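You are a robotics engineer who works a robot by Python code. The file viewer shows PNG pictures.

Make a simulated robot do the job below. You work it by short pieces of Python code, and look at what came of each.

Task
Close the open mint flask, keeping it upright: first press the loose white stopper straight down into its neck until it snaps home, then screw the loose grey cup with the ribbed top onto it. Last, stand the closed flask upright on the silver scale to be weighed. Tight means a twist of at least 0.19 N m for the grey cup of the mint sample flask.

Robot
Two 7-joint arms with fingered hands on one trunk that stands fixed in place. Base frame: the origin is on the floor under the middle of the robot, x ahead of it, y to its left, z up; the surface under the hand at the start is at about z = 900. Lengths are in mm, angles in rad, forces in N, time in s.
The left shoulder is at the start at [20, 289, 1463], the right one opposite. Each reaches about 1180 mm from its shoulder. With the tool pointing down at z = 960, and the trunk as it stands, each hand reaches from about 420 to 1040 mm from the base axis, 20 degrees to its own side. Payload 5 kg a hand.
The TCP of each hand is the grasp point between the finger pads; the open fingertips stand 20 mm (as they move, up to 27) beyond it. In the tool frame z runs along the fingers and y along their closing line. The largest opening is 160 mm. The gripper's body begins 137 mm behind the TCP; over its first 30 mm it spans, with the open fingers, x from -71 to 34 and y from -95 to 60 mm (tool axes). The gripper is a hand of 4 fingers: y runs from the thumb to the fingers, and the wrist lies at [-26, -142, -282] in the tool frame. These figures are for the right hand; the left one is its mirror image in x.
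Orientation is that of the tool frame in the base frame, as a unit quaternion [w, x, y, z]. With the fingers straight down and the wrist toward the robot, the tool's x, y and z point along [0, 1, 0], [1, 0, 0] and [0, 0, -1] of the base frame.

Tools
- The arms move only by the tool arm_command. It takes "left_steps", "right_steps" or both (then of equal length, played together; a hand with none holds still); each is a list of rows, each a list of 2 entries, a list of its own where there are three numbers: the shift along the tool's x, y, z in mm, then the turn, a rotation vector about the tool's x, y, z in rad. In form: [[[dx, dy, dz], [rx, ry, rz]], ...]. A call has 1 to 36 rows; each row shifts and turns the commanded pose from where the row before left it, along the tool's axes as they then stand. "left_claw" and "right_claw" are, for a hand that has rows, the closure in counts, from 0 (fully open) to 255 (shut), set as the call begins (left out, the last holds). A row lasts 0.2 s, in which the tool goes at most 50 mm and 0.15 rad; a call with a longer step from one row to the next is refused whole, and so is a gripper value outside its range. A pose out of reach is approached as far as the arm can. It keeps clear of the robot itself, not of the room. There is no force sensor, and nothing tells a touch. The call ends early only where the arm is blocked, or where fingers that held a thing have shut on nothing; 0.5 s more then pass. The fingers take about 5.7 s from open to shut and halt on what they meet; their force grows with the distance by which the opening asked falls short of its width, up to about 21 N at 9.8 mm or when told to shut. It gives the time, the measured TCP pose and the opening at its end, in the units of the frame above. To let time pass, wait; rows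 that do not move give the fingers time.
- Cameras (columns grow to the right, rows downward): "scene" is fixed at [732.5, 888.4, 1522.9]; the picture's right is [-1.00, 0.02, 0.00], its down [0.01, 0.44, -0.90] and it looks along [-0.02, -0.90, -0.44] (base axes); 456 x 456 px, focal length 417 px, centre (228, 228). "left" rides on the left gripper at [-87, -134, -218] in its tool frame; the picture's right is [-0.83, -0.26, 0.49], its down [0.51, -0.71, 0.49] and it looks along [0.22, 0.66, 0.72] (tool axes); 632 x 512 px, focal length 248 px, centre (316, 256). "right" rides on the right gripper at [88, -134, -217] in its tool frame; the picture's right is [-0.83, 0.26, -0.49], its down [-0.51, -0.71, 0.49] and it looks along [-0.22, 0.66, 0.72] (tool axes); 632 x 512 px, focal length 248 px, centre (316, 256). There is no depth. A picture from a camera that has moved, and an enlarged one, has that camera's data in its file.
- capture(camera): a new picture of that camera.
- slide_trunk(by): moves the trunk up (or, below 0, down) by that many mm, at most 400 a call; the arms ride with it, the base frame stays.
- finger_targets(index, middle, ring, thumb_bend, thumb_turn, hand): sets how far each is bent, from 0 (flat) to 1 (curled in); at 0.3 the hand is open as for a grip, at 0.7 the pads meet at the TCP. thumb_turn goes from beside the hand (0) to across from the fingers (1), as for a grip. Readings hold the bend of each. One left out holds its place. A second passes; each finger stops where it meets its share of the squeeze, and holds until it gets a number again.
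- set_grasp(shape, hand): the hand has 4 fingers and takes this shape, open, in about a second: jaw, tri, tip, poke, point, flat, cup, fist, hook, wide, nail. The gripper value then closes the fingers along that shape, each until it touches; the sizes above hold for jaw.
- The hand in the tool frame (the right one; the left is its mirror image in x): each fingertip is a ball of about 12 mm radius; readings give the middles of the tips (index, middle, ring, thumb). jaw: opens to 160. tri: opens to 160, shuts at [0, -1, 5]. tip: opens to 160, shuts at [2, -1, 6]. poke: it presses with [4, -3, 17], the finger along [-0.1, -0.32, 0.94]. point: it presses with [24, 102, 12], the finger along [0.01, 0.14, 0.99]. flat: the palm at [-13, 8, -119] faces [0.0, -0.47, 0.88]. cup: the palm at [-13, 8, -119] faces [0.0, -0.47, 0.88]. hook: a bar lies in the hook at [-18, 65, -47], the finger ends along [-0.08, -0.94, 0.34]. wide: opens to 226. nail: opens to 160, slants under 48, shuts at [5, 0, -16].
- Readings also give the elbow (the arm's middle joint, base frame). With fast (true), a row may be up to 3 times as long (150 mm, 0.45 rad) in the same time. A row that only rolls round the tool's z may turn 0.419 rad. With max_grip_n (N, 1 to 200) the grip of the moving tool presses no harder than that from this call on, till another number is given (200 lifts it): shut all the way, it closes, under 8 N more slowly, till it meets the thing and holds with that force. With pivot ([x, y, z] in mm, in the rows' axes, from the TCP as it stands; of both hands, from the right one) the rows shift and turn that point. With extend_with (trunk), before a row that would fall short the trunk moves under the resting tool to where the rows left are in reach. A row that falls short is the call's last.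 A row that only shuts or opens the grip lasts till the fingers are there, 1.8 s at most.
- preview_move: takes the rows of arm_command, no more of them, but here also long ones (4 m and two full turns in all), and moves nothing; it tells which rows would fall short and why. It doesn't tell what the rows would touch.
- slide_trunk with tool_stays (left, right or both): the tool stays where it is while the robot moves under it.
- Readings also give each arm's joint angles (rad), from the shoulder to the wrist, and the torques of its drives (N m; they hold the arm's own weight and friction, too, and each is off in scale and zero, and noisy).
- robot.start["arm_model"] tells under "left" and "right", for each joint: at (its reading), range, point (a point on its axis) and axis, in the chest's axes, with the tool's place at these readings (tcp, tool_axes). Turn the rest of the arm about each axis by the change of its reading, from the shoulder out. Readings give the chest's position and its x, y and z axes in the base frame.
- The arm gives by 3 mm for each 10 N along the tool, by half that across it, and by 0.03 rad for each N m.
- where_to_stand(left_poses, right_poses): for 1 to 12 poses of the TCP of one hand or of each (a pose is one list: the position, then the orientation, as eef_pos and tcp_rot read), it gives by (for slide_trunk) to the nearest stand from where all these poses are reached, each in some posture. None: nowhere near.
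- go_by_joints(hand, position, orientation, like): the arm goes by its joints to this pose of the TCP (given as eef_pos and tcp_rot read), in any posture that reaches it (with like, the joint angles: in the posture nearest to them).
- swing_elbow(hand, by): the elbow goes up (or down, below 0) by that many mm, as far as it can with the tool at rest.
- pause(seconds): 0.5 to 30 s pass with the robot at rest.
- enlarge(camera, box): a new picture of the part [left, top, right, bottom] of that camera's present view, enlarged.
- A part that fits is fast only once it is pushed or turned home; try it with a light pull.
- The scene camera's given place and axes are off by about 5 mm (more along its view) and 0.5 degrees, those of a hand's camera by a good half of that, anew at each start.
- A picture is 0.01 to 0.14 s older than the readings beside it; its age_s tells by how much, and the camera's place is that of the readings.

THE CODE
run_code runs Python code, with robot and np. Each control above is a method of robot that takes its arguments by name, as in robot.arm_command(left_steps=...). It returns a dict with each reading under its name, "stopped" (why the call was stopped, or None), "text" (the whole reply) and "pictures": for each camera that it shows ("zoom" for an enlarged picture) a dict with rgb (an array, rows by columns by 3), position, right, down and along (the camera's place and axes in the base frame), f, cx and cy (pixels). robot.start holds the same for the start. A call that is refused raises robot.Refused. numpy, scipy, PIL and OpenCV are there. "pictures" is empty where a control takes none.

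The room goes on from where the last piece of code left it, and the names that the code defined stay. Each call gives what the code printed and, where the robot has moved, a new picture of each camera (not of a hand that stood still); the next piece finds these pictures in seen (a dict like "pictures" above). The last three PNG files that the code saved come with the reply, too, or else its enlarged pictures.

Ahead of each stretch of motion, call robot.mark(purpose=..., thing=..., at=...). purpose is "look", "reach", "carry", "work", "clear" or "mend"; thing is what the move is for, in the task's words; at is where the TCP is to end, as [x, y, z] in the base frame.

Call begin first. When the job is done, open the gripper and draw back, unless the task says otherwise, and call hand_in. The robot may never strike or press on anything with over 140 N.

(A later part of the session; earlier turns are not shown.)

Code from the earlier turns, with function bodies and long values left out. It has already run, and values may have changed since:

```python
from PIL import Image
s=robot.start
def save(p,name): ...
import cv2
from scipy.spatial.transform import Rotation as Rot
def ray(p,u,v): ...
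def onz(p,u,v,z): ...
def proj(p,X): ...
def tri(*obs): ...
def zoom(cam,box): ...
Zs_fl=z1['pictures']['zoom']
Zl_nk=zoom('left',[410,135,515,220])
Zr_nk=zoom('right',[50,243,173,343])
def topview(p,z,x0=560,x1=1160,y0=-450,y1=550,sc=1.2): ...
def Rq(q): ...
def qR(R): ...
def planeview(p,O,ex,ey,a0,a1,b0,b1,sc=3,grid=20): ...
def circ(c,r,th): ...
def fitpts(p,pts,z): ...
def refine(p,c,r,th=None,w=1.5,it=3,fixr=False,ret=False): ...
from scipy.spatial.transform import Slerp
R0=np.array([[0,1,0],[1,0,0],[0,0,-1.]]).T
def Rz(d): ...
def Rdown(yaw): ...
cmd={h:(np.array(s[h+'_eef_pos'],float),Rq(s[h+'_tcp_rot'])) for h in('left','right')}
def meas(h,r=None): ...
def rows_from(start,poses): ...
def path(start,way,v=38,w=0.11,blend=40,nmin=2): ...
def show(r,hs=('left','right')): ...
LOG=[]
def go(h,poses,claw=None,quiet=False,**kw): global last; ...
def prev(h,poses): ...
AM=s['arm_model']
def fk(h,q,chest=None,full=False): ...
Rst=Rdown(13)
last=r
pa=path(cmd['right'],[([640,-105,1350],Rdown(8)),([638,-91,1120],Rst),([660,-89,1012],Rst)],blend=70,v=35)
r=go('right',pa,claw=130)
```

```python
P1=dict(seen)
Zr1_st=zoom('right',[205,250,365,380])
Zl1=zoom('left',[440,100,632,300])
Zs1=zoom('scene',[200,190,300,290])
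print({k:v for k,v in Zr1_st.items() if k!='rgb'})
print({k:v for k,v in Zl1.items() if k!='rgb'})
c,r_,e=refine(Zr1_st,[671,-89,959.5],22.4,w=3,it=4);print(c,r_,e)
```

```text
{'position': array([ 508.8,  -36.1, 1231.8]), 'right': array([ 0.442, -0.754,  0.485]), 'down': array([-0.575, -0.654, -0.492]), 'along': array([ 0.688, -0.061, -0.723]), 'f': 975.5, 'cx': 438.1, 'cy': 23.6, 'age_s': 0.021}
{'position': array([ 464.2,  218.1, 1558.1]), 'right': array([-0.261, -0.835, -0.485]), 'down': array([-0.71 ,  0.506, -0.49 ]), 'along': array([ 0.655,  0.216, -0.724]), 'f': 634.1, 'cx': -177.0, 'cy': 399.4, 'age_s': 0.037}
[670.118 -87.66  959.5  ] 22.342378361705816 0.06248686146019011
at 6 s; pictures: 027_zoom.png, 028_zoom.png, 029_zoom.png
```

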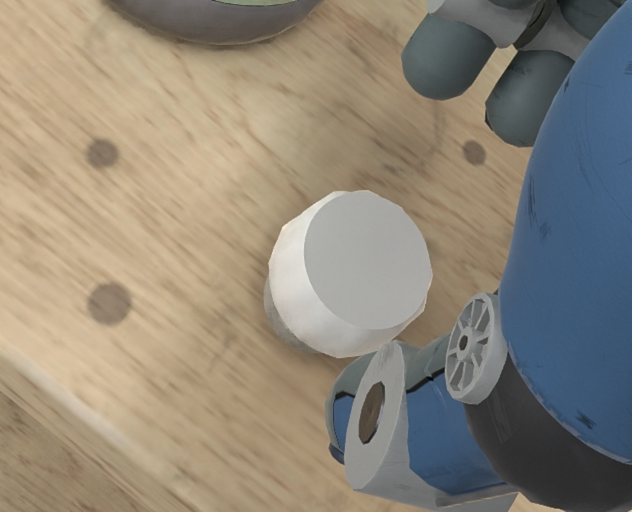

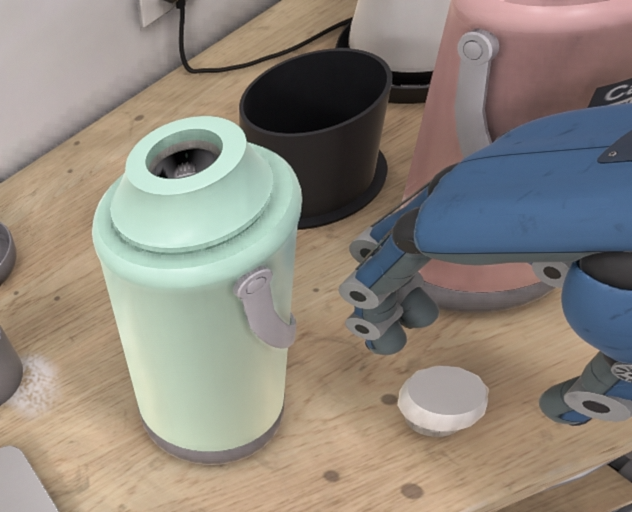

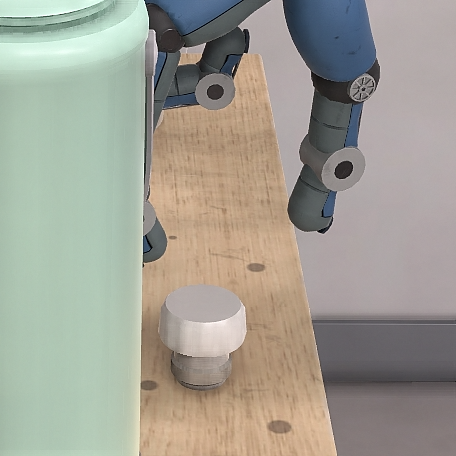

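```python
def tipsW(h,r=None):
    r=r or last;p,R=meas(h,r);return np.array(r[h+'_fingertips'])@R.T+p
def overlay(p,name,balls=(),circles=(),pts=(),sc=1.5):
    im=cv2.resize(np.asarray(p['rgb']).astype(np.uint8),None,fx=sc,fy=sc,interpolation=cv2.INTER_CUBIC)
    th=np.linspace(0,2*np.pi,48,endpoint=False)
    def dots(X,col):
        for u,v in proj(p,X)*sc-0.5:
            if abs(u)<5000 and abs(v)<5000: cv2.circle(im,(int(round(u)),int(round(v))),1,col,-1)
    for b in balls:
        d=b-np.array(p['position']);d/=np.linalg.norm(d);e1=np.cross(d,[0,0,1]);e1/=np.linalg.norm(e1);e2=np.cross(d,e1)
        dots(b+12*(np.outer(np.cos(th),e1)+np.outer(np.sin(th),e2)),(255,0,0))
    for c,r in circles:dots(circ(c,r,th),(0,0,255))
    if len(pts):dots(np.array(pts),(255,0,255))
    Image.fromarray(im).save(name)
T=tipsW('right')
for p,n in[(Zr1_st,'a.png'),(Zl1,'b.png'),(Zs1,'c.png')]:overlay(p,n,balls=T,circles=[([670,-88,959.5],22.4)])
```

```text
at 6 s; pictures: a.png, b.png, c.png
```

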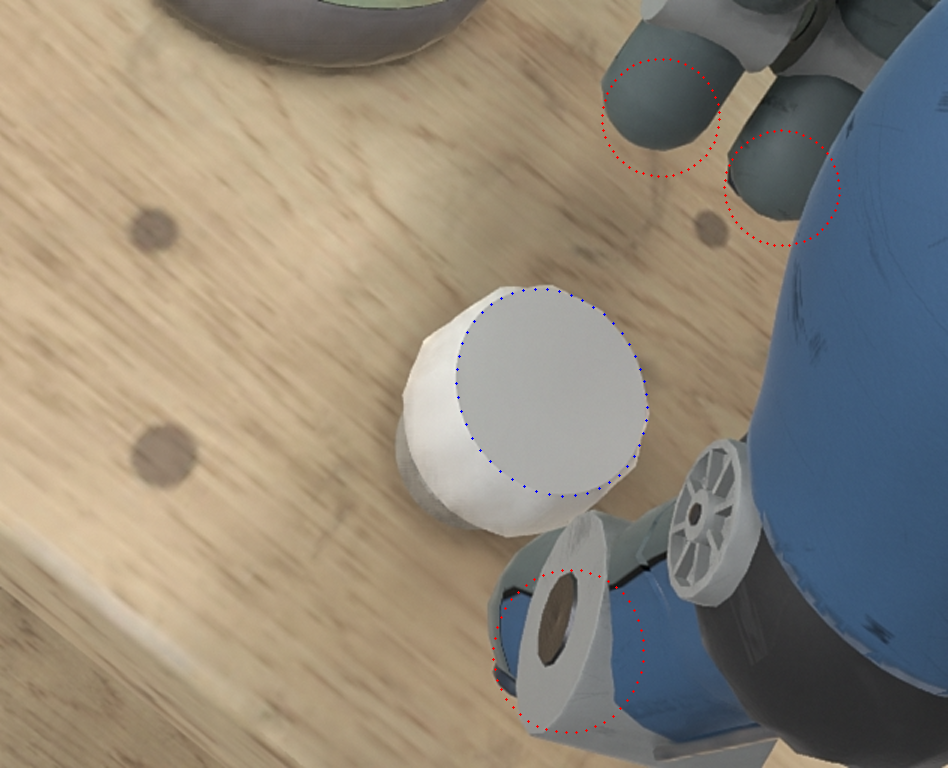

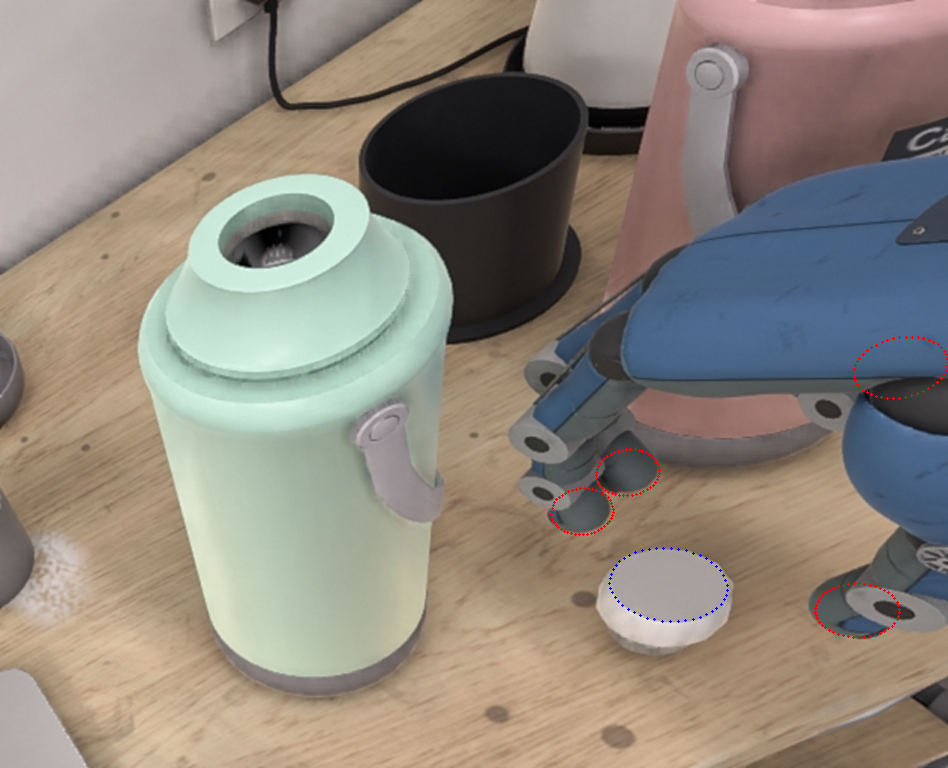

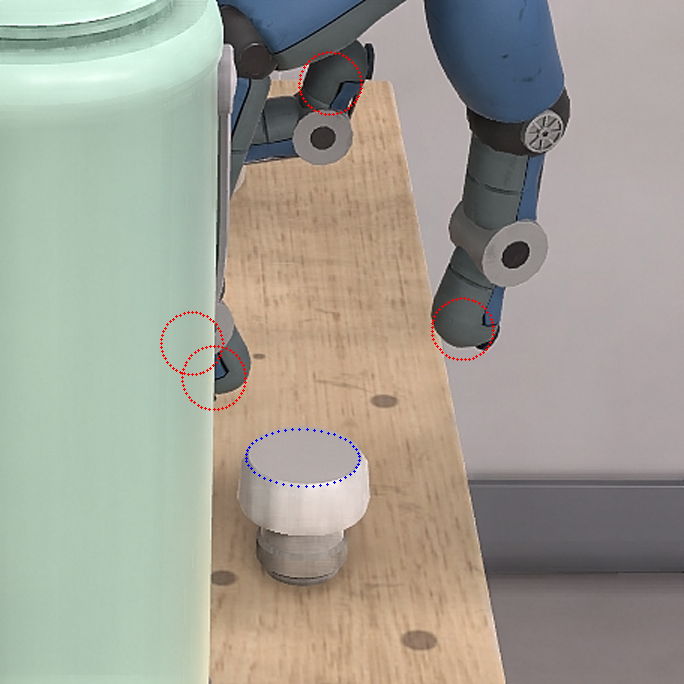

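```python
cmd['right']=meas('right')
pa=path(cmd['right'],[([669.5,-88,985],Rst),([669.5,-88,950],Rst)],blend=15,v=18)
r=go('right',pa,claw=138)
r=go('right',[cmd['right']],claw=255)
Zr2=zoom('right',[235,220,395,350])
Zs2=zoom('scene',[207,215,283,291])
Zl2=zoom('left',[506,205,611,290])
```

```text
t 7.4 stopped None chest z 1462.8
right pos [668.2 -87.  952.6] err [-1.3  1.   2.6] roterr [-0.     0.003  0.001] w 73.6 tri [0.52, 0.52, 0.95, 0.51, 1.0]
  tips [[14.8, 49.8, 6.1], [-17.0, 48.6, 5.6], [-44.8, -10.6, -87.2], [-0.6, -50.6, 4.5]]
  q [2.058, -0.23, 0.136, 1.852, 0.079, 0.459, -0.049] elbow [420.2, -183.3, 1637.8]
  tau [38.45, 7.43, 4.46, -17.61, 0.23, 4.47, 0.69]
t 9.9 stopped None chest z 1462.8
right pos [668.3 -86.8 952.6] err [-1.2  1.2  2.6] roterr [0.    0.    0.001] w 38.5 tri [0.62, 0.61, 1.0, 0.59, 1.0]
  tips [[14.7, 27.4, 5.2], [-16.5, 31.0, 6.0], [-44.9, -9.7, -100.3], [-0.3, -34.3, 3.6]]
  q [2.058, -0.23, 0.136, 1.852, 0.079, 0.461, -0.049] elbow [420.2, -183.3, 1637.8]
  tau [38.64, 5.64, 5.18, -18.07, 0.14, 4.34, 0.71]
at 10 s; pictures: scene, right, 032_zoom.png, 033_zoom.png, 034_zoom.png
```

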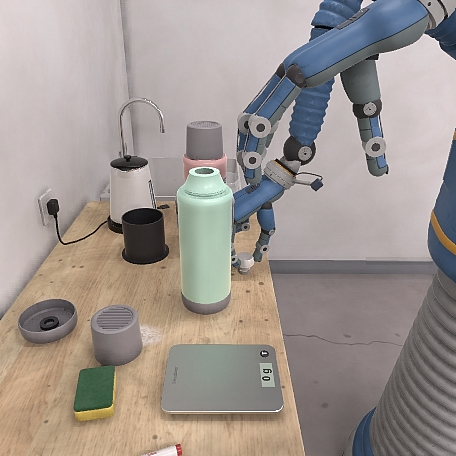

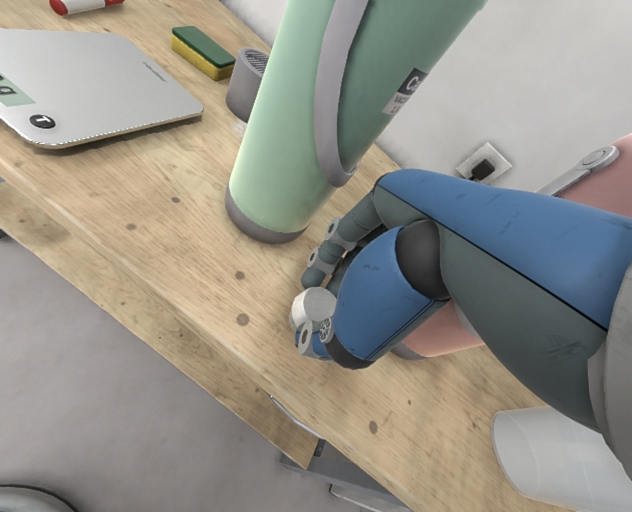

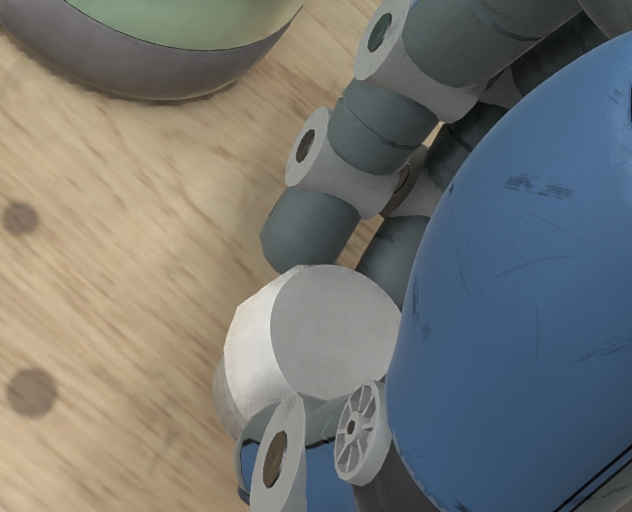

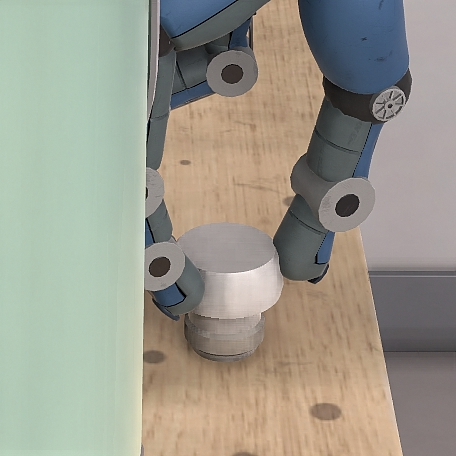

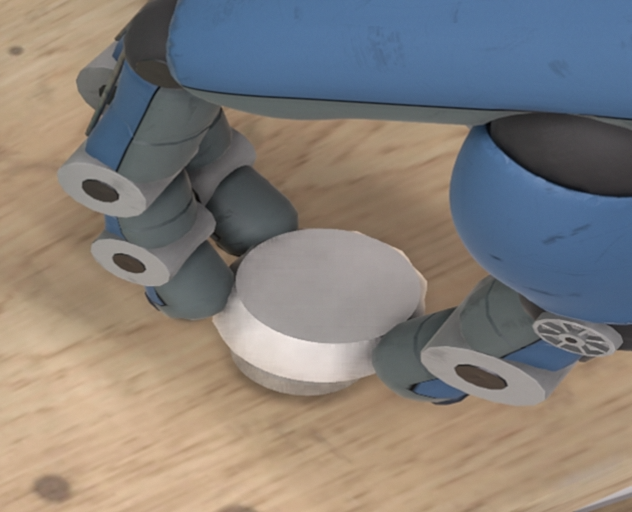

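```python
th_=np.radians(np.linspace(0,360,120))
print(refine(Zl2,[669.2,-88.4,959.3],22.4,w=2,fixr=True),refine(Zs2,[669.2,-90.6,959.3],22.4,w=2,fixr=True),refine(Zr2,[670.1,-87.7,959.5],22.4,th=np.radians(np.linspace(-20,170,60)),w=2,fixr=True))
g_st=meas('right')
robot.mark(purpose='carry',thing='white stopper',at=[768,42,1299])
cmd['right']=meas('right')
pa=path(cmd['right'],[([662,-88,1010],Rst),([655,-89,1130],Rst),([660,-85,1325],Rst),([767.5,42,1325],Rst),([767.5,42,1299],Rst)],blend=40,v=32)
for a,b in pa:print(a)
r=go('right',pa)
Zr3=zoom('right',[235,260,395,390])
Zs3=zoom('scene',[167,125,243,201])
Zl3=zoom('left',[410,100,515,185])
```

```text
(array([668.757, -89.544, 959.3  ]), 22.4, 0.09967782225685795) (array([668.582, -91.892, 959.3  ]), 22.4, 0.19150418430622637) (array([670.005, -89.937, 959.5  ]), 22.4, 0.08633404230523177)
[667.208 -87.008 962.546]
[664.789 -87.467 984.929]
[ 662.063  -87.949 1016.071]
[ 659.839  -88.307 1047.257]
[ 658.006  -88.571 1078.477]
[ 656.451  -88.739 1109.702]
[ 655.801  -88.597 1140.94 ]
[ 656.082  -88.135 1172.191]
[ 656.883  -87.493 1203.449]
[ 657.685  -86.852 1234.708]
[ 658.486  -86.211 1265.966]
[ 660.214  -84.461 1295.733]
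[ 668.037  -75.413 1315.68 ]
[ 682.754  -58.114 1324.524]
[ 702.664  -34.596 1325.   ]
[ 722.871  -10.725 1325.   ]
[ 742.948   12.994 1324.8  ]
[ 759.468   32.511 1319.094]
[ 767.5     42.    1309.008]
[ 767.5   42.  1299. ]
t 15.3 stopped None chest z 1462.3
right pos [ 767.7   42.1 1298.3] err [ 0.2  0.1 -0.7] roterr [0.    0.    0.001] w 37.6 tri [0.62, 0.61, 1.0, 0.6, 1.0]
  tips [[14.7, 27.4, 5.2], [-16.5, 31.0, 6.0], [-45.3, -5.6, -102.7], [-0.3, -34.3, 3.6]]
  q [2.548, -0.342, 0.239, 1.518, 0.037, -0.319, 0.18] elbow [283.4, -130.6, 1791.5]
  tau [38.2, 20.49, 0.85, -34.25, 0.14, 4.34, 0.61]
at 15 s; pictures: scene, right, 037_zoom.png, 038_zoom.png, 039_zoom.png
```

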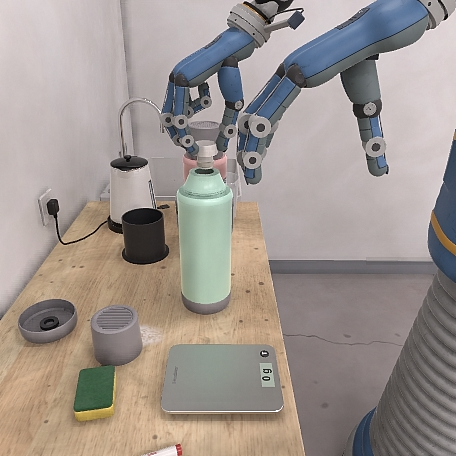

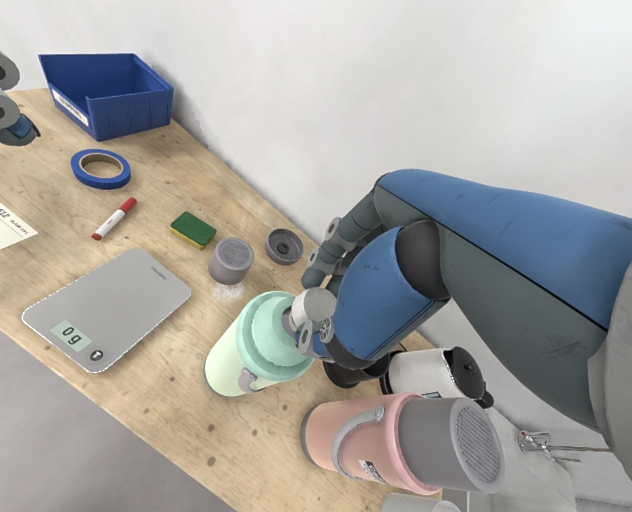

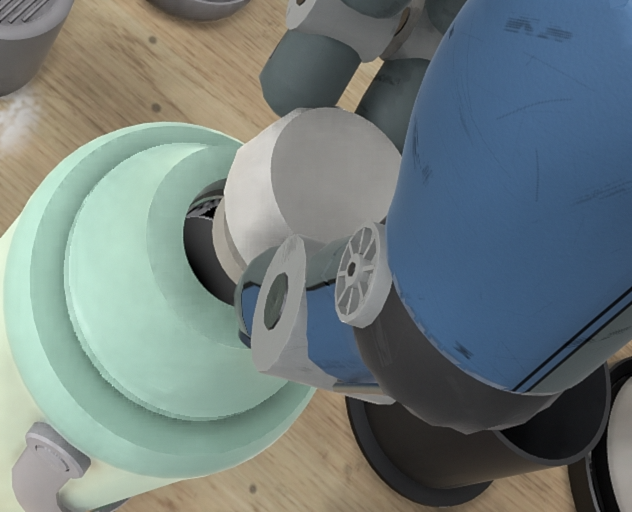

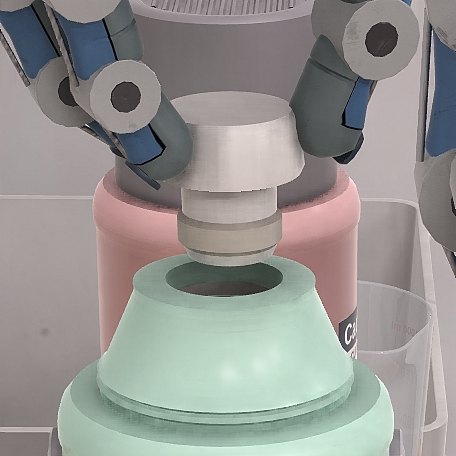

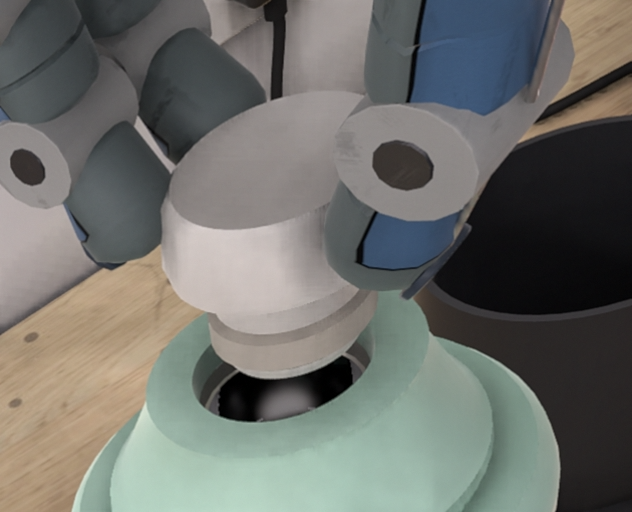

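```python
rad=lambda a,b,n=60:np.radians(np.linspace(a,b,n))
res={}
for nm,p,c0,arcN,arcS in [('scene',Zs3,[766.5,39.9],rad(-30,210),rad(10,170)),('left',Zl3,[767.9,41.7],rad(50,240),rad(-20,170)),('right',Zr3,[770,41],rad(70,200),rad(-20,170))]:
    n=refine(p,c0+[1243.4],20.75,th=arcN,w=2,fixr=True,it=4)
    t=refine(p,[c0[0]-1.5,c0[1]-1.5,1305.2],22.4,th=arcS,w=2.5,fixr=True,it=4)
    print(nm,n,t,t[0]-n[0]);res[nm]=(p,n[0],t[0])
    overlay(p,nm+'.png',circles=[(n[0],20.75),(t[0],22.4),(t[0]-[0,0,38],18.5),(t[0]-[0,0,46],18.5),(t[0]-[0,0,51.5],16)])
print(tri(*[(p,*proj(p,n)[0]) for p,n,t in res.values()]),tri(*[(p,*proj(p,t)[0]) for p,n,t in res.values()]))
```

```text
scene (array([ 766.292,   40.545, 1243.4  ]), 20.75, 0.12226379929298484) (array([ 764.745,   37.144, 1305.2  ]), 22.4, 0.36361634953812927) [-1.547 -3.401 61.8  ]
left (array([ 767.776,   41.893, 1243.4  ]), 20.75, 0.07415078106318695) (array([ 763.275,   40.615, 1305.2  ]), 22.4, 0.15151650387986146) [-4.501 -1.278 61.8  ]
right (array([ 771.906,   41.421, 1243.4  ]), 20.75, 0.043206207572519015) (array([ 769.056,   39.177, 1305.2  ]), 22.4, 0.08059590194993405) [-2.85  -2.244 61.8  ]
(array([ 767.946,   42.199, 1244.702]), [1.9, 1.0, 2.8]) (array([ 765.487,   39.892, 1305.869]), [0.9, 1.9, 2.5])
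at 15 s; pictures: scene.png, left.png, right.png
```

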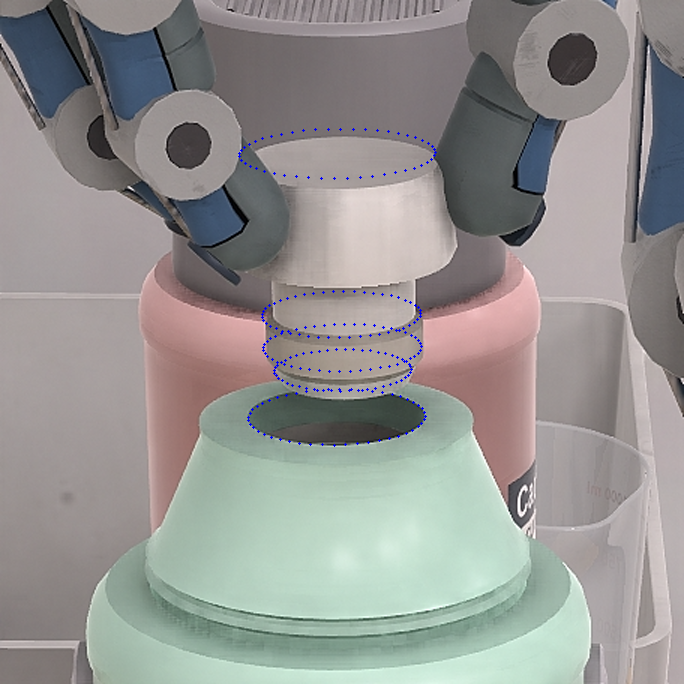

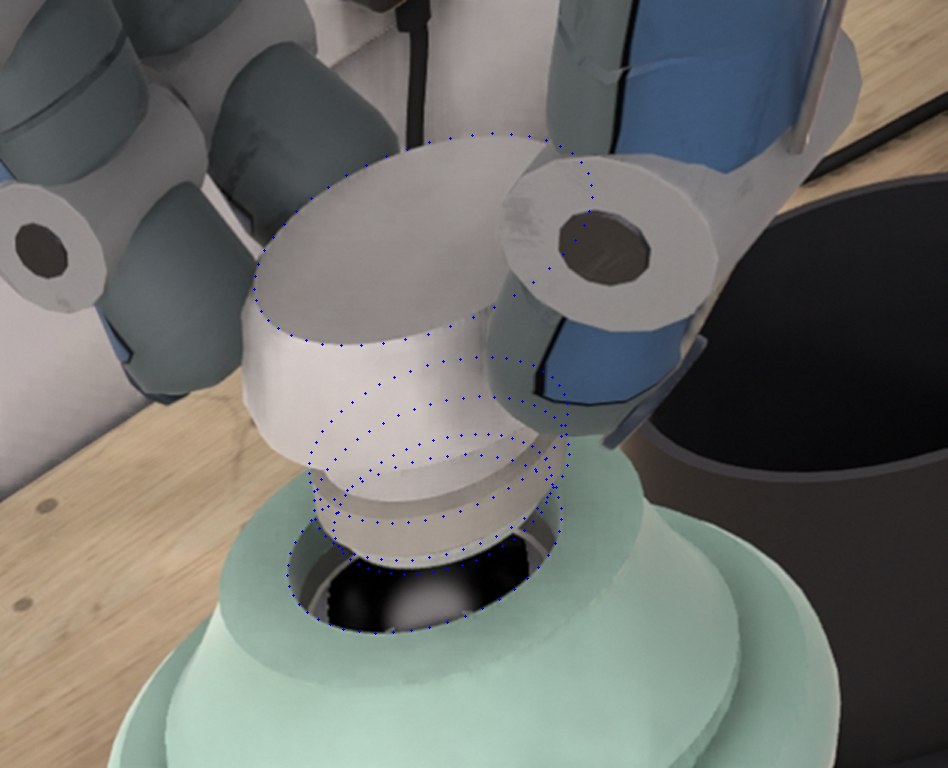

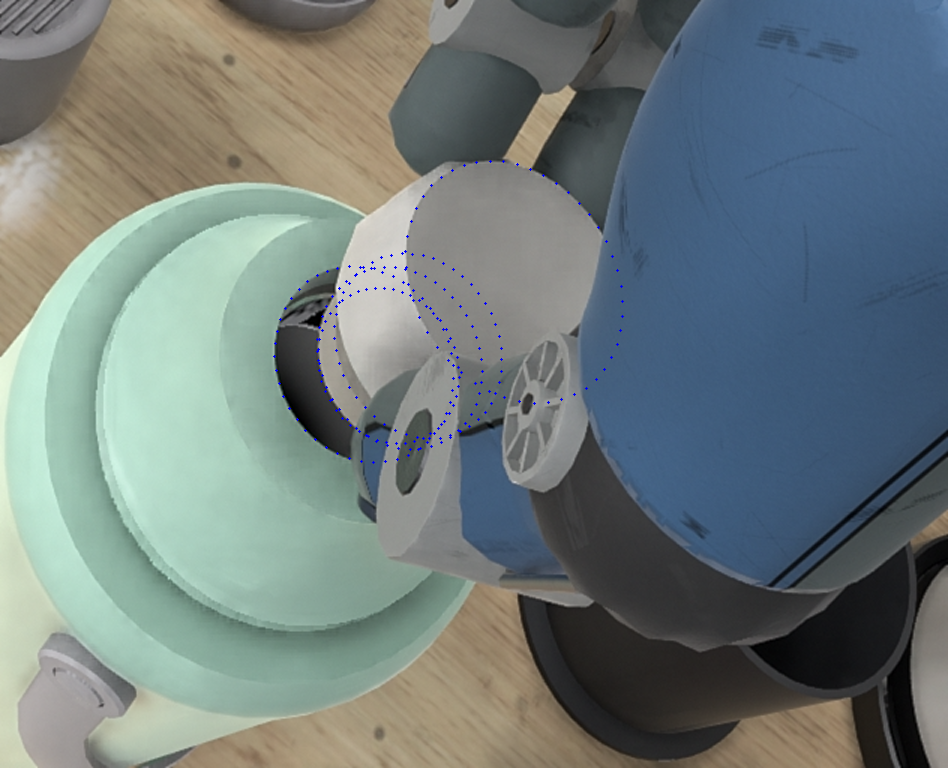

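```python
pa=[(np.array([769.0,43.5,1297.]),Rst),(np.array([769.8,44.3,1294.]),Rst),(np.array([769.8,44.3,1290.]),Rst)]
r=go('right',pa)
def st_check():
    Zr=zoom('right',[235,260,395,390]);Zs=zoom('scene',[167,125,243,201]);Zl=zoom('left',[410,105,515,190])
    zt=959.5+last['right_eef_pos'][2]-952.6-0.5
    res={}
    for nm,p,c0,arcN,arcS in [('scene',Zs,[766.5,40.3],rad(20,160),rad(10,170)),('left',Zl,[767.9,41.7],rad(60,220),rad(-20,170)),('right',Zr,[771.5,41],rad(90,200),rad(-20,170))]:
        n=refine(p,c0+[1243.4],20.75,th=arcN,w=1.5,fixr=True,it=4)
        t=refine(p,[c0[0],c0[1],zt],22.4,th=arcS,w=2.5,fixr=True,it=4)
        print(nm,n,t,t[0]-n[0]);res[nm]=(p,n[0],t[0])
    print(tri(*[(p,*proj(p,n)[0]) for p,n,t in res.values()]),tri(*[(p,*proj(p,t)[0]) for p,n,t in res.values()]))
    return Zr,Zs,Zl
Z4=st_check()
```

```text
t 16.3 stopped None chest z 1462.3
right pos [ 770.5   42.9 1288.6] err [ 0.7 -1.4 -1.4] roterr [0.    0.    0.001] w 37.6 tri [0.62, 0.61, 1.0, 0.6, 1.0]
  tips [[14.7, 27.4, 5.2], [-16.5, 31.0, 6.0], [-45.3, -5.6, -102.7], [-0.3, -34.3, 3.6]]
  q [2.531, -0.349, 0.236, 1.51, 0.037, -0.311, 0.182] elbow [285.4, -130.9, 1788.6]
  tau [37.37, 19.93, -0.15, -34.01, 0.4, 4.31, 0.76]
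scene (array([ 766.045,   40.37 , 1243.4  ]), 20.75, 0.12056721365889064) (array([ 766.953,   41.062, 1295.   ]), 22.4, 0.1828445638328131) [ 0.907  0.692 51.6  ]
left (array([ 767.826,   41.817, 1243.4  ]), 20.75, 0.06077109048889151) (array([ 768.752,   41.136, 1295.   ]), 22.4, 0.12737421307480767) [ 0.927 -0.681 51.6  ]
right (array([ 773.414,   42.171, 1243.4  ]), 20.75, 0.041899867862203496) (array([ 775.022,   41.345, 1295.   ]), 22.4, 0.05199496959685074) [ 1.608 -0.827 51.6  ]
(array([ 768.056,   42.757, 1245.184]), [2.3, 1.5, 3.8]) (array([ 769.002,   42.136, 1296.637]), [2.5, 1.5, 3.9])
at 16 s; pictures: scene, right, 042_zoom.png, 043_zoom.png, 044_zoom.png
```

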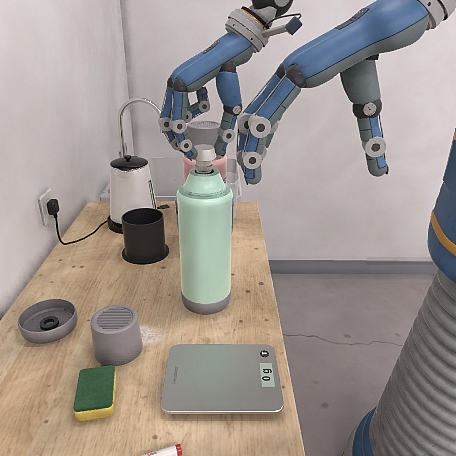

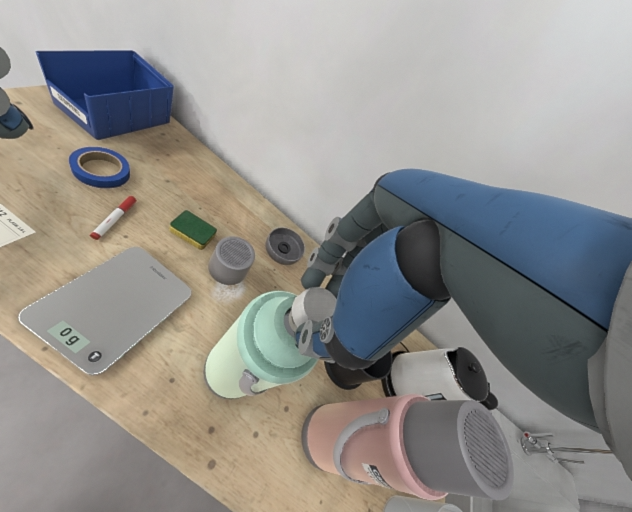

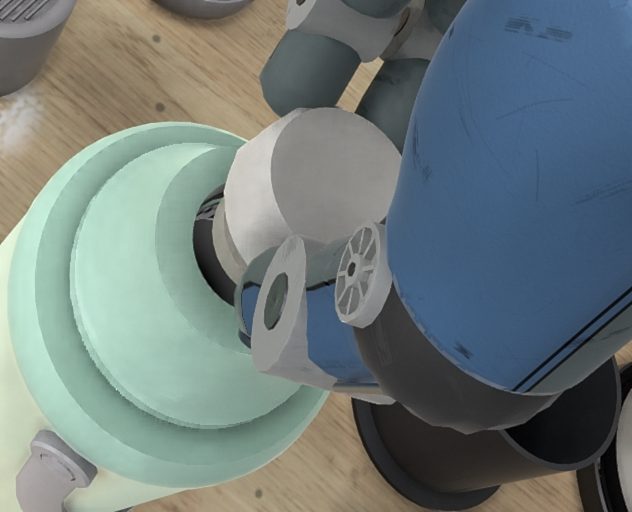

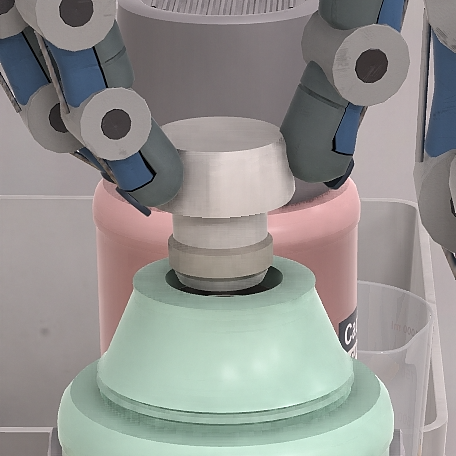

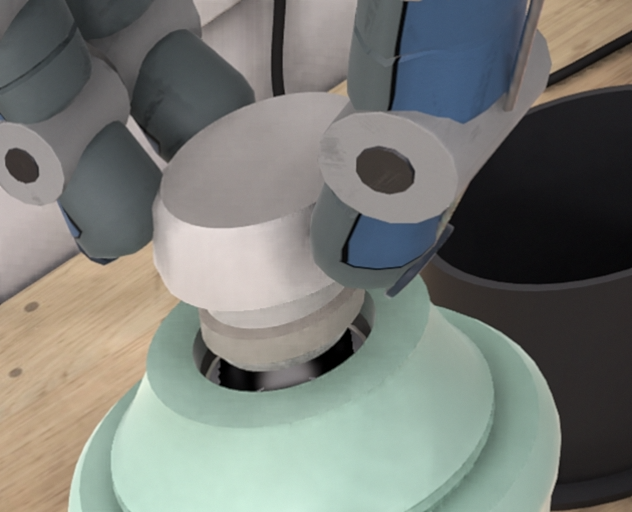

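```python
def wrench(h,r,r0):
    q=r[h+'_joint angles'];P,Q,pts,axs=fk(h,q,full=True)
    J=np.array([np.r_[np.cross(axs[i],(P-pts[i])/1000),axs[i]] for i in range(7)])
    dt=np.array(r[h+'_joint torques'])-np.array(r0[h+'_joint torques'])
    sg=np.array([1.2,1.2,0.8,0.5,0.2,0.1,0.1])
    F=np.linalg.lstsq(J[:,:3]/sg[:,None],dt/sg,rcond=None)[0]
    return F,dt
r_free=last
robot.mark(purpose='work',thing='white stopper',at=[769,44,1257])
pa=[(np.array([769.1,44.7,z]),Rst) for z in (1287,1282,1276,1270,1265,1261,1258.5)]
r=go('right',pa)
print(wrench('right',r,r_free))
Zs5=zoom('scene',[167,130,243,206]);Zl5=zoom('left',[410,110,515,195]);Zr5=zoom('right',[235,260,395,390])
```

```text
t 18.1 stopped None chest z 1462.5
right pos [ 772.    43.7 1269.3] err [ 2.9 -1.  10.8] roterr [ 0.005 -0.009 -0.002] w 38.7 tri [0.63, 0.62, 1.0, 0.59, 1.0]
  tips [[14.6, 26.5, 6.0], [-16.1, 29.4, 4.7], [-45.3, -5.6, -102.7], [-1.4, -34.8, 4.0]]
  q [2.499, -0.36, 0.225, 1.515, 0.038, -0.265, 0.188] elbow [295.0, -123.6, 1777.1]
  tau [23.67, 14.07, -0.44, -20.46, -0.29, 1.78, 0.17]
(array([  5.964,  -1.865, -26.787]), array([-13.7 ,  -5.86,  -0.29,  13.55,  -0.69,  -2.53,  -0.59]))
at 18 s; pictures: scene, right, 047_zoom.png, 048_zoom.png, 049_zoom.png
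```

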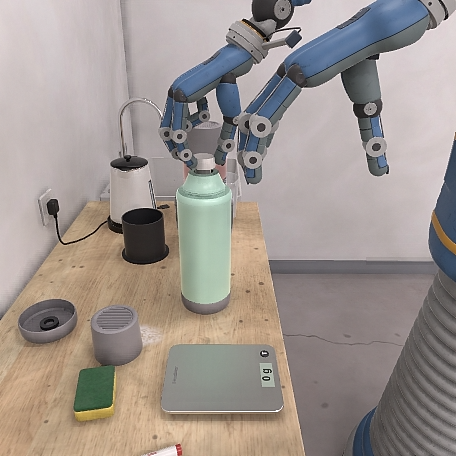

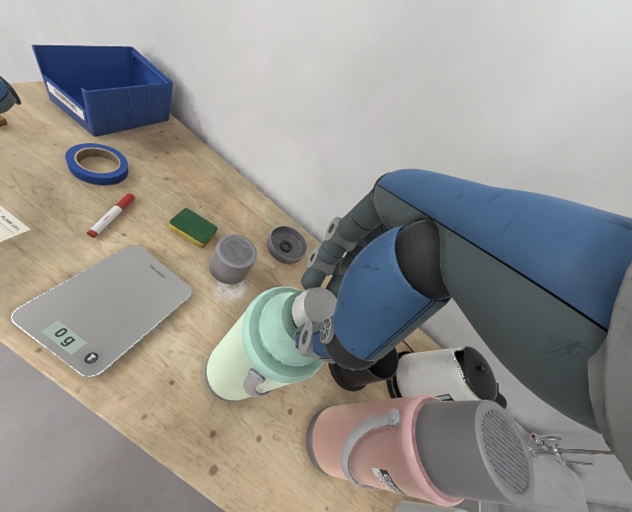

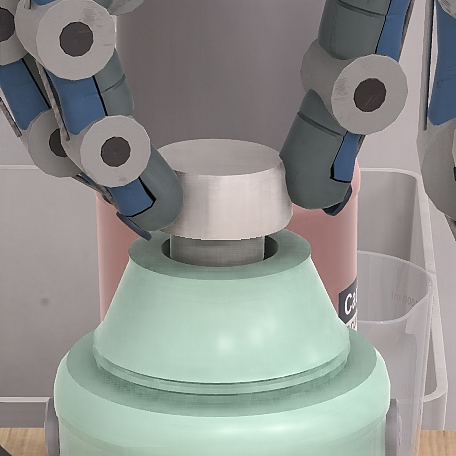

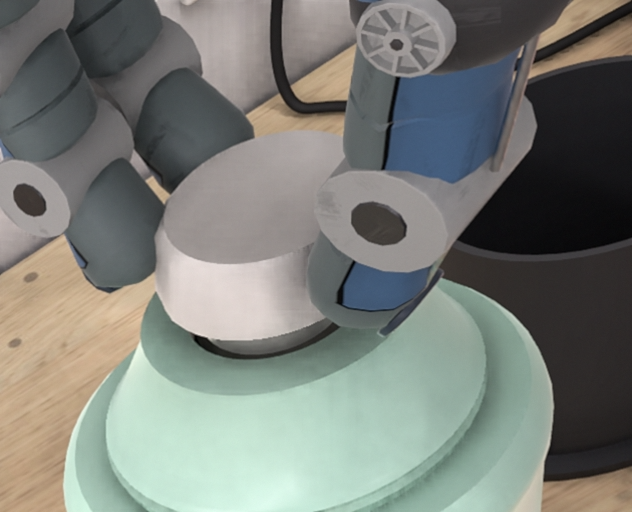

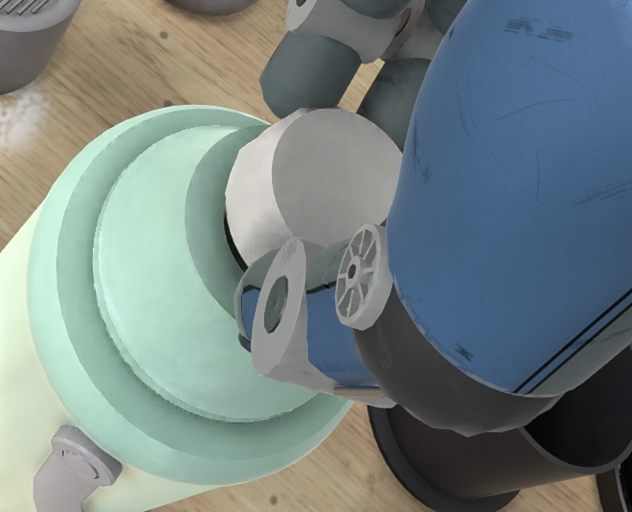

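```python
pa=[(np.array(p),Rst) for p in ([767.8,44.7,1257],[766.8,44.7,1255],[766.2,44.7,1253])]
r=go('right',pa)
print(wrench('right',r,r_free))
Zs6=zoom('scene',[167,130,243,206]);Zl6=zoom('left',[410,110,515,195])
```

```text
t 19.1 stopped None chest z 1462.6
right pos [ 770.7   45.1 1270. ] err [ 4.5  0.4 17. ] roterr [ 0.009 -0.015 -0.002] w 39.1 tri [0.63, 0.62, 1.0, 0.59, 1.0]
  tips [[14.6, 26.5, 6.0], [-16.1, 29.4, 4.7], [-45.3, -5.6, -102.7], [0.3, -35.0, 4.3]]
  q [2.503, -0.363, 0.225, 1.524, 0.04, -0.251, 0.19] elbow [296.3, -122.7, 1777.0]
  tau [18.19, 9.41, 1.85, -13.43, -0.25, 0.49, 0.3]
(array([  7.163,   0.698, -39.537]), array([-19.18, -10.52,   2.  ,  20.58,  -0.65,  -3.82,  -0.46]))
at 19 s; pictures: scene, 052_zoom.png, 053_zoom.png
```

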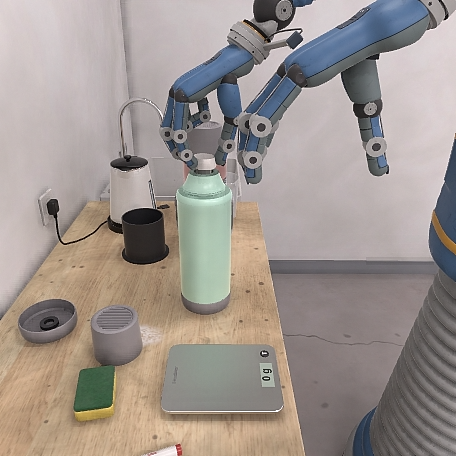

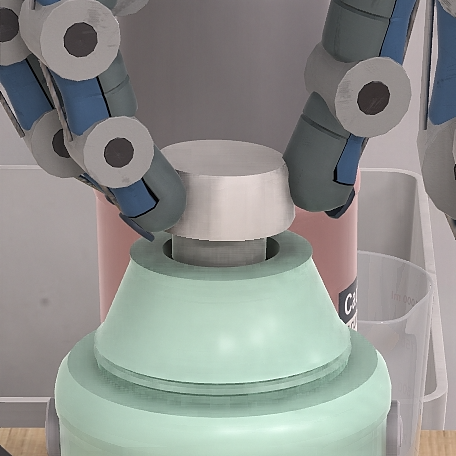

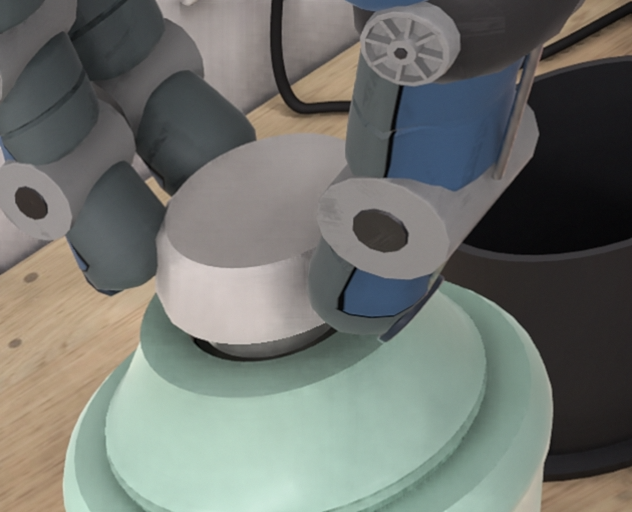

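```python
robot.mark(purpose='work',thing='white stopper',at=[770,44,1274])
pa=[(np.array(p),Rst) for p in ([767.0,44.6,1256],[768.0,44.5,1260],[769,44.4,1264],[769.7,44.3,1268])]
r=go('right',pa)
print(wrench('right',r,r_free))
Zs7=zoom('scene',[167,130,243,206])
pa=[(np.array([769.7,44.3,z]),Rst) for z in (1268.5,1269.5,1271,1272.5,1274)]
r=go('right',pa,max_grip_n=4)
print(wrench('right',r,r_free))
Zs8=zoom('scene',[167,130,243,206]);Zl8=zoom('left',[410,110,515,195])
```

```text
t 20.2 stopped None chest z 1462.1
right pos [ 771.    43.4 1270.6] err [ 1.3 -0.9  2.6] roterr [ 0.002 -0.004  0.003] w 38.4 tri [0.63, 0.61, 1.0, 0.59, 1.0]
  tips [[14.6, 26.5, 6.0], [-16.4, 31.0, 5.4], [-45.3, -5.6, -102.7], [0.3, -35.0, 4.3]]
  q [2.503, -0.358, 0.227, 1.513, 0.038, -0.276, 0.185] elbow [295.0, -125.9, 1774.1]
  tau [32.86, 17.13, -0.06, -28.47, -0.18, 3.24, 0.35]
(array([  2.165,  -1.794, -10.169]), array([-4.51, -2.8 ,  0.09,  5.54, -0.58, -1.07, -0.41]))
t 21.8 stopped None chest z 1461.1
right pos [ 770.8   43.5 1274.3] err [ 1.1 -0.8  0.3] roterr [ 0.002 -0.001  0.001] w 38.4 tri [0.62, 0.6, 1.0, 0.6, 1.0]
  tips [[15.7, 27.7, 5.9], [-15.9, 31.5, 6.0], [-44.6, -8.8, -99.4], [-0.1, -35.9, 4.7]]
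  q [2.512, -0.358, 0.23, 1.518, 0.038, -0.283, 0.185] elbow [289.5, -126.1, 1780.1]
  tau [37.27, 19.83, -0.18, -34.08, 0.29, 4.36, 0.82]
(array([ 0.317,  0.042, -0.205]), array([-0.1 , -0.1 , -0.03, -0.07, -0.11,  0.05,  0.06]))
at 22 s; pictures: scene, right, 056_zoom.png, 058_zoom.png, 059_zoom.png
```

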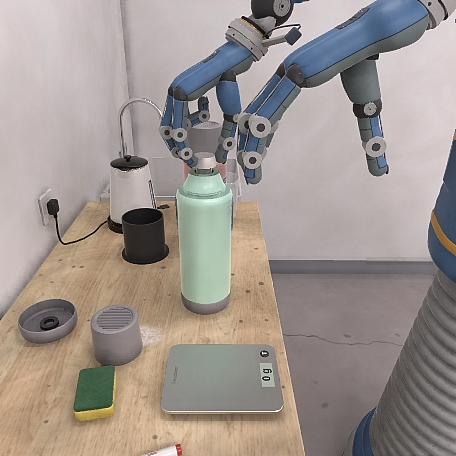

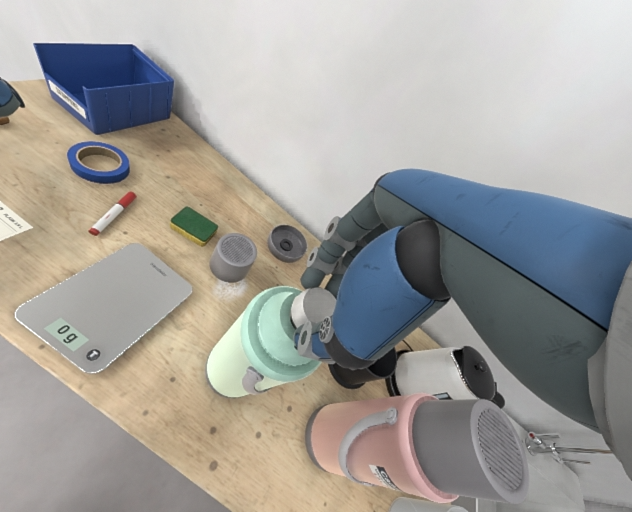

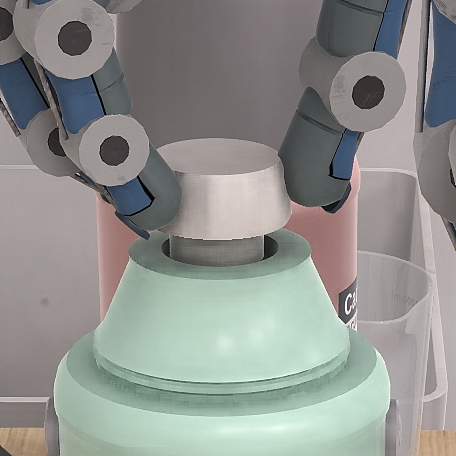

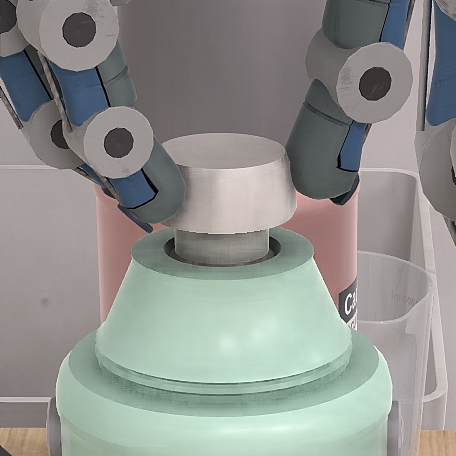

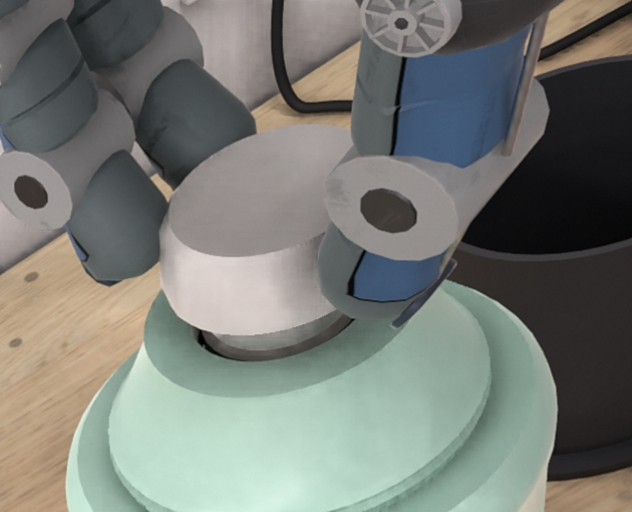

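```python
def crop(p,box,sc):
    a=np.asarray(p['rgb']).astype(np.uint8)[box[1]:box[3],box[0]:box[2]]
    return cv2.resize(a,None,fx=sc,fy=sc,interpolation=cv2.INTER_CUBIC)
Image.fromarray(np.vstack([crop(Zr_nk,[196,70,436,250],4),crop(Zl_nk,[165,75,405,225],4)])).save('a.png')
ims=[crop(p,[110,120,340,320],3) for p in (Zs5,Zs6,Zs7,Zs8)]
Image.fromarray(np.vstack([np.hstack(ims[:2]),np.hstack(ims[2:])])).save('b.png')
def shift(p,q,box):
    a=cv2.cvtColor(np.asarray(p['rgb']).astype(np.uint8),cv2.COLOR_RGB2GRAY).astype(np.float32);b=cv2.cvtColor(np.asarray(q['rgb']).astype(np.uint8),cv2.COLOR_RGB2GRAY).astype(np.float32)
    k=6;m=14
    t=cv2.resize(a[box[1]:box[3],box[0]:box[2]],None,fx=k,fy=k,interpolation=cv2.INTER_CUBIC)
    w=cv2.resize(b[box[1]-m:box[3]+m,box[0]-m:box[2]+m],None,fx=k,fy=k,interpolation=cv2.INTER_CUBIC)
    c=cv2.matchTemplate(w,t,cv2.TM_CCOEFF_NORMED);_,mx,_,l=cv2.minMaxLoc(c)
    return np.round((np.array(l)/k-m)*0.355,2),round(mx,2)
for nm,p in [('5',Zs5),('6',Zs6),('7',Zs7),('8',Zs8)]:
    print(nm,'head',shift(Zs5,p,[175,132,280,182]),'stem',shift(Zs5,p,[166,228,268,250]),'flask',shift(Zs5,p,[50,290,395,420]),'finger',shift(Zs5,p,[85,115,150,180]),'thumb',shift(Zs5,p,[335,55,400,125]),'bg',shift(Zs5,p,[365,160,440,290]))
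Zs_now=zoom('scene',[150,150,300,330])
print('base',shift(Zs_fl,Zs_now,[110,360,250,425])[0]/0.355*1.0,'shoulder',shift(Zs_fl,Zs_now,[100,90,255,150])[0]/0.355*0.85)
```

```text
5 head (array([0., 0.]), 1.0) stem (array([0., 0.]), 1.0) flask (array([0., 0.]), 1.0) finger (array([0., 0.]), 1.0) thumb (array([0., 0.]), 1.0) bg (array([0., 0.]), 1.0)
6 head (array([1.06, 0.36]), 0.97) stem (array([0.71, 0.36]), 0.95) flask (array([0.18, 0.18]), 0.96) finger (array([1.12, 0.36]), 0.99) thumb (array([1.3 , 1.06]), 0.99) bg (array([0.06, 0.  ]), 0.99)
7 head (array([-0.41, -0.24]), 0.98) stem (array([-0.24, -0.06]), 0.96) flask (array([ 0.  , -0.06]), 0.99) finger (array([-0.41, -0.36]), 0.99) thumb (array([-0.59, -0.95]), 0.99) bg (array([-0.12,  0.  ]), 0.89)
8 head (array([ 1.3 , -2.25]), 0.96) stem (array([ 1.6 , -2.25]), 0.92) flask (array([0.71, 0.  ]), 0.94) finger (array([ 1.06, -3.14]), 0.99) thumb (array([ 1.83, -4.02]), 0.99) bg (array([-0.12,  0.06]), 0.94)
base [-0.507  0.169] shoulder [-0.575  0.144]
at 22 s; pictures: a.png, b.png
```

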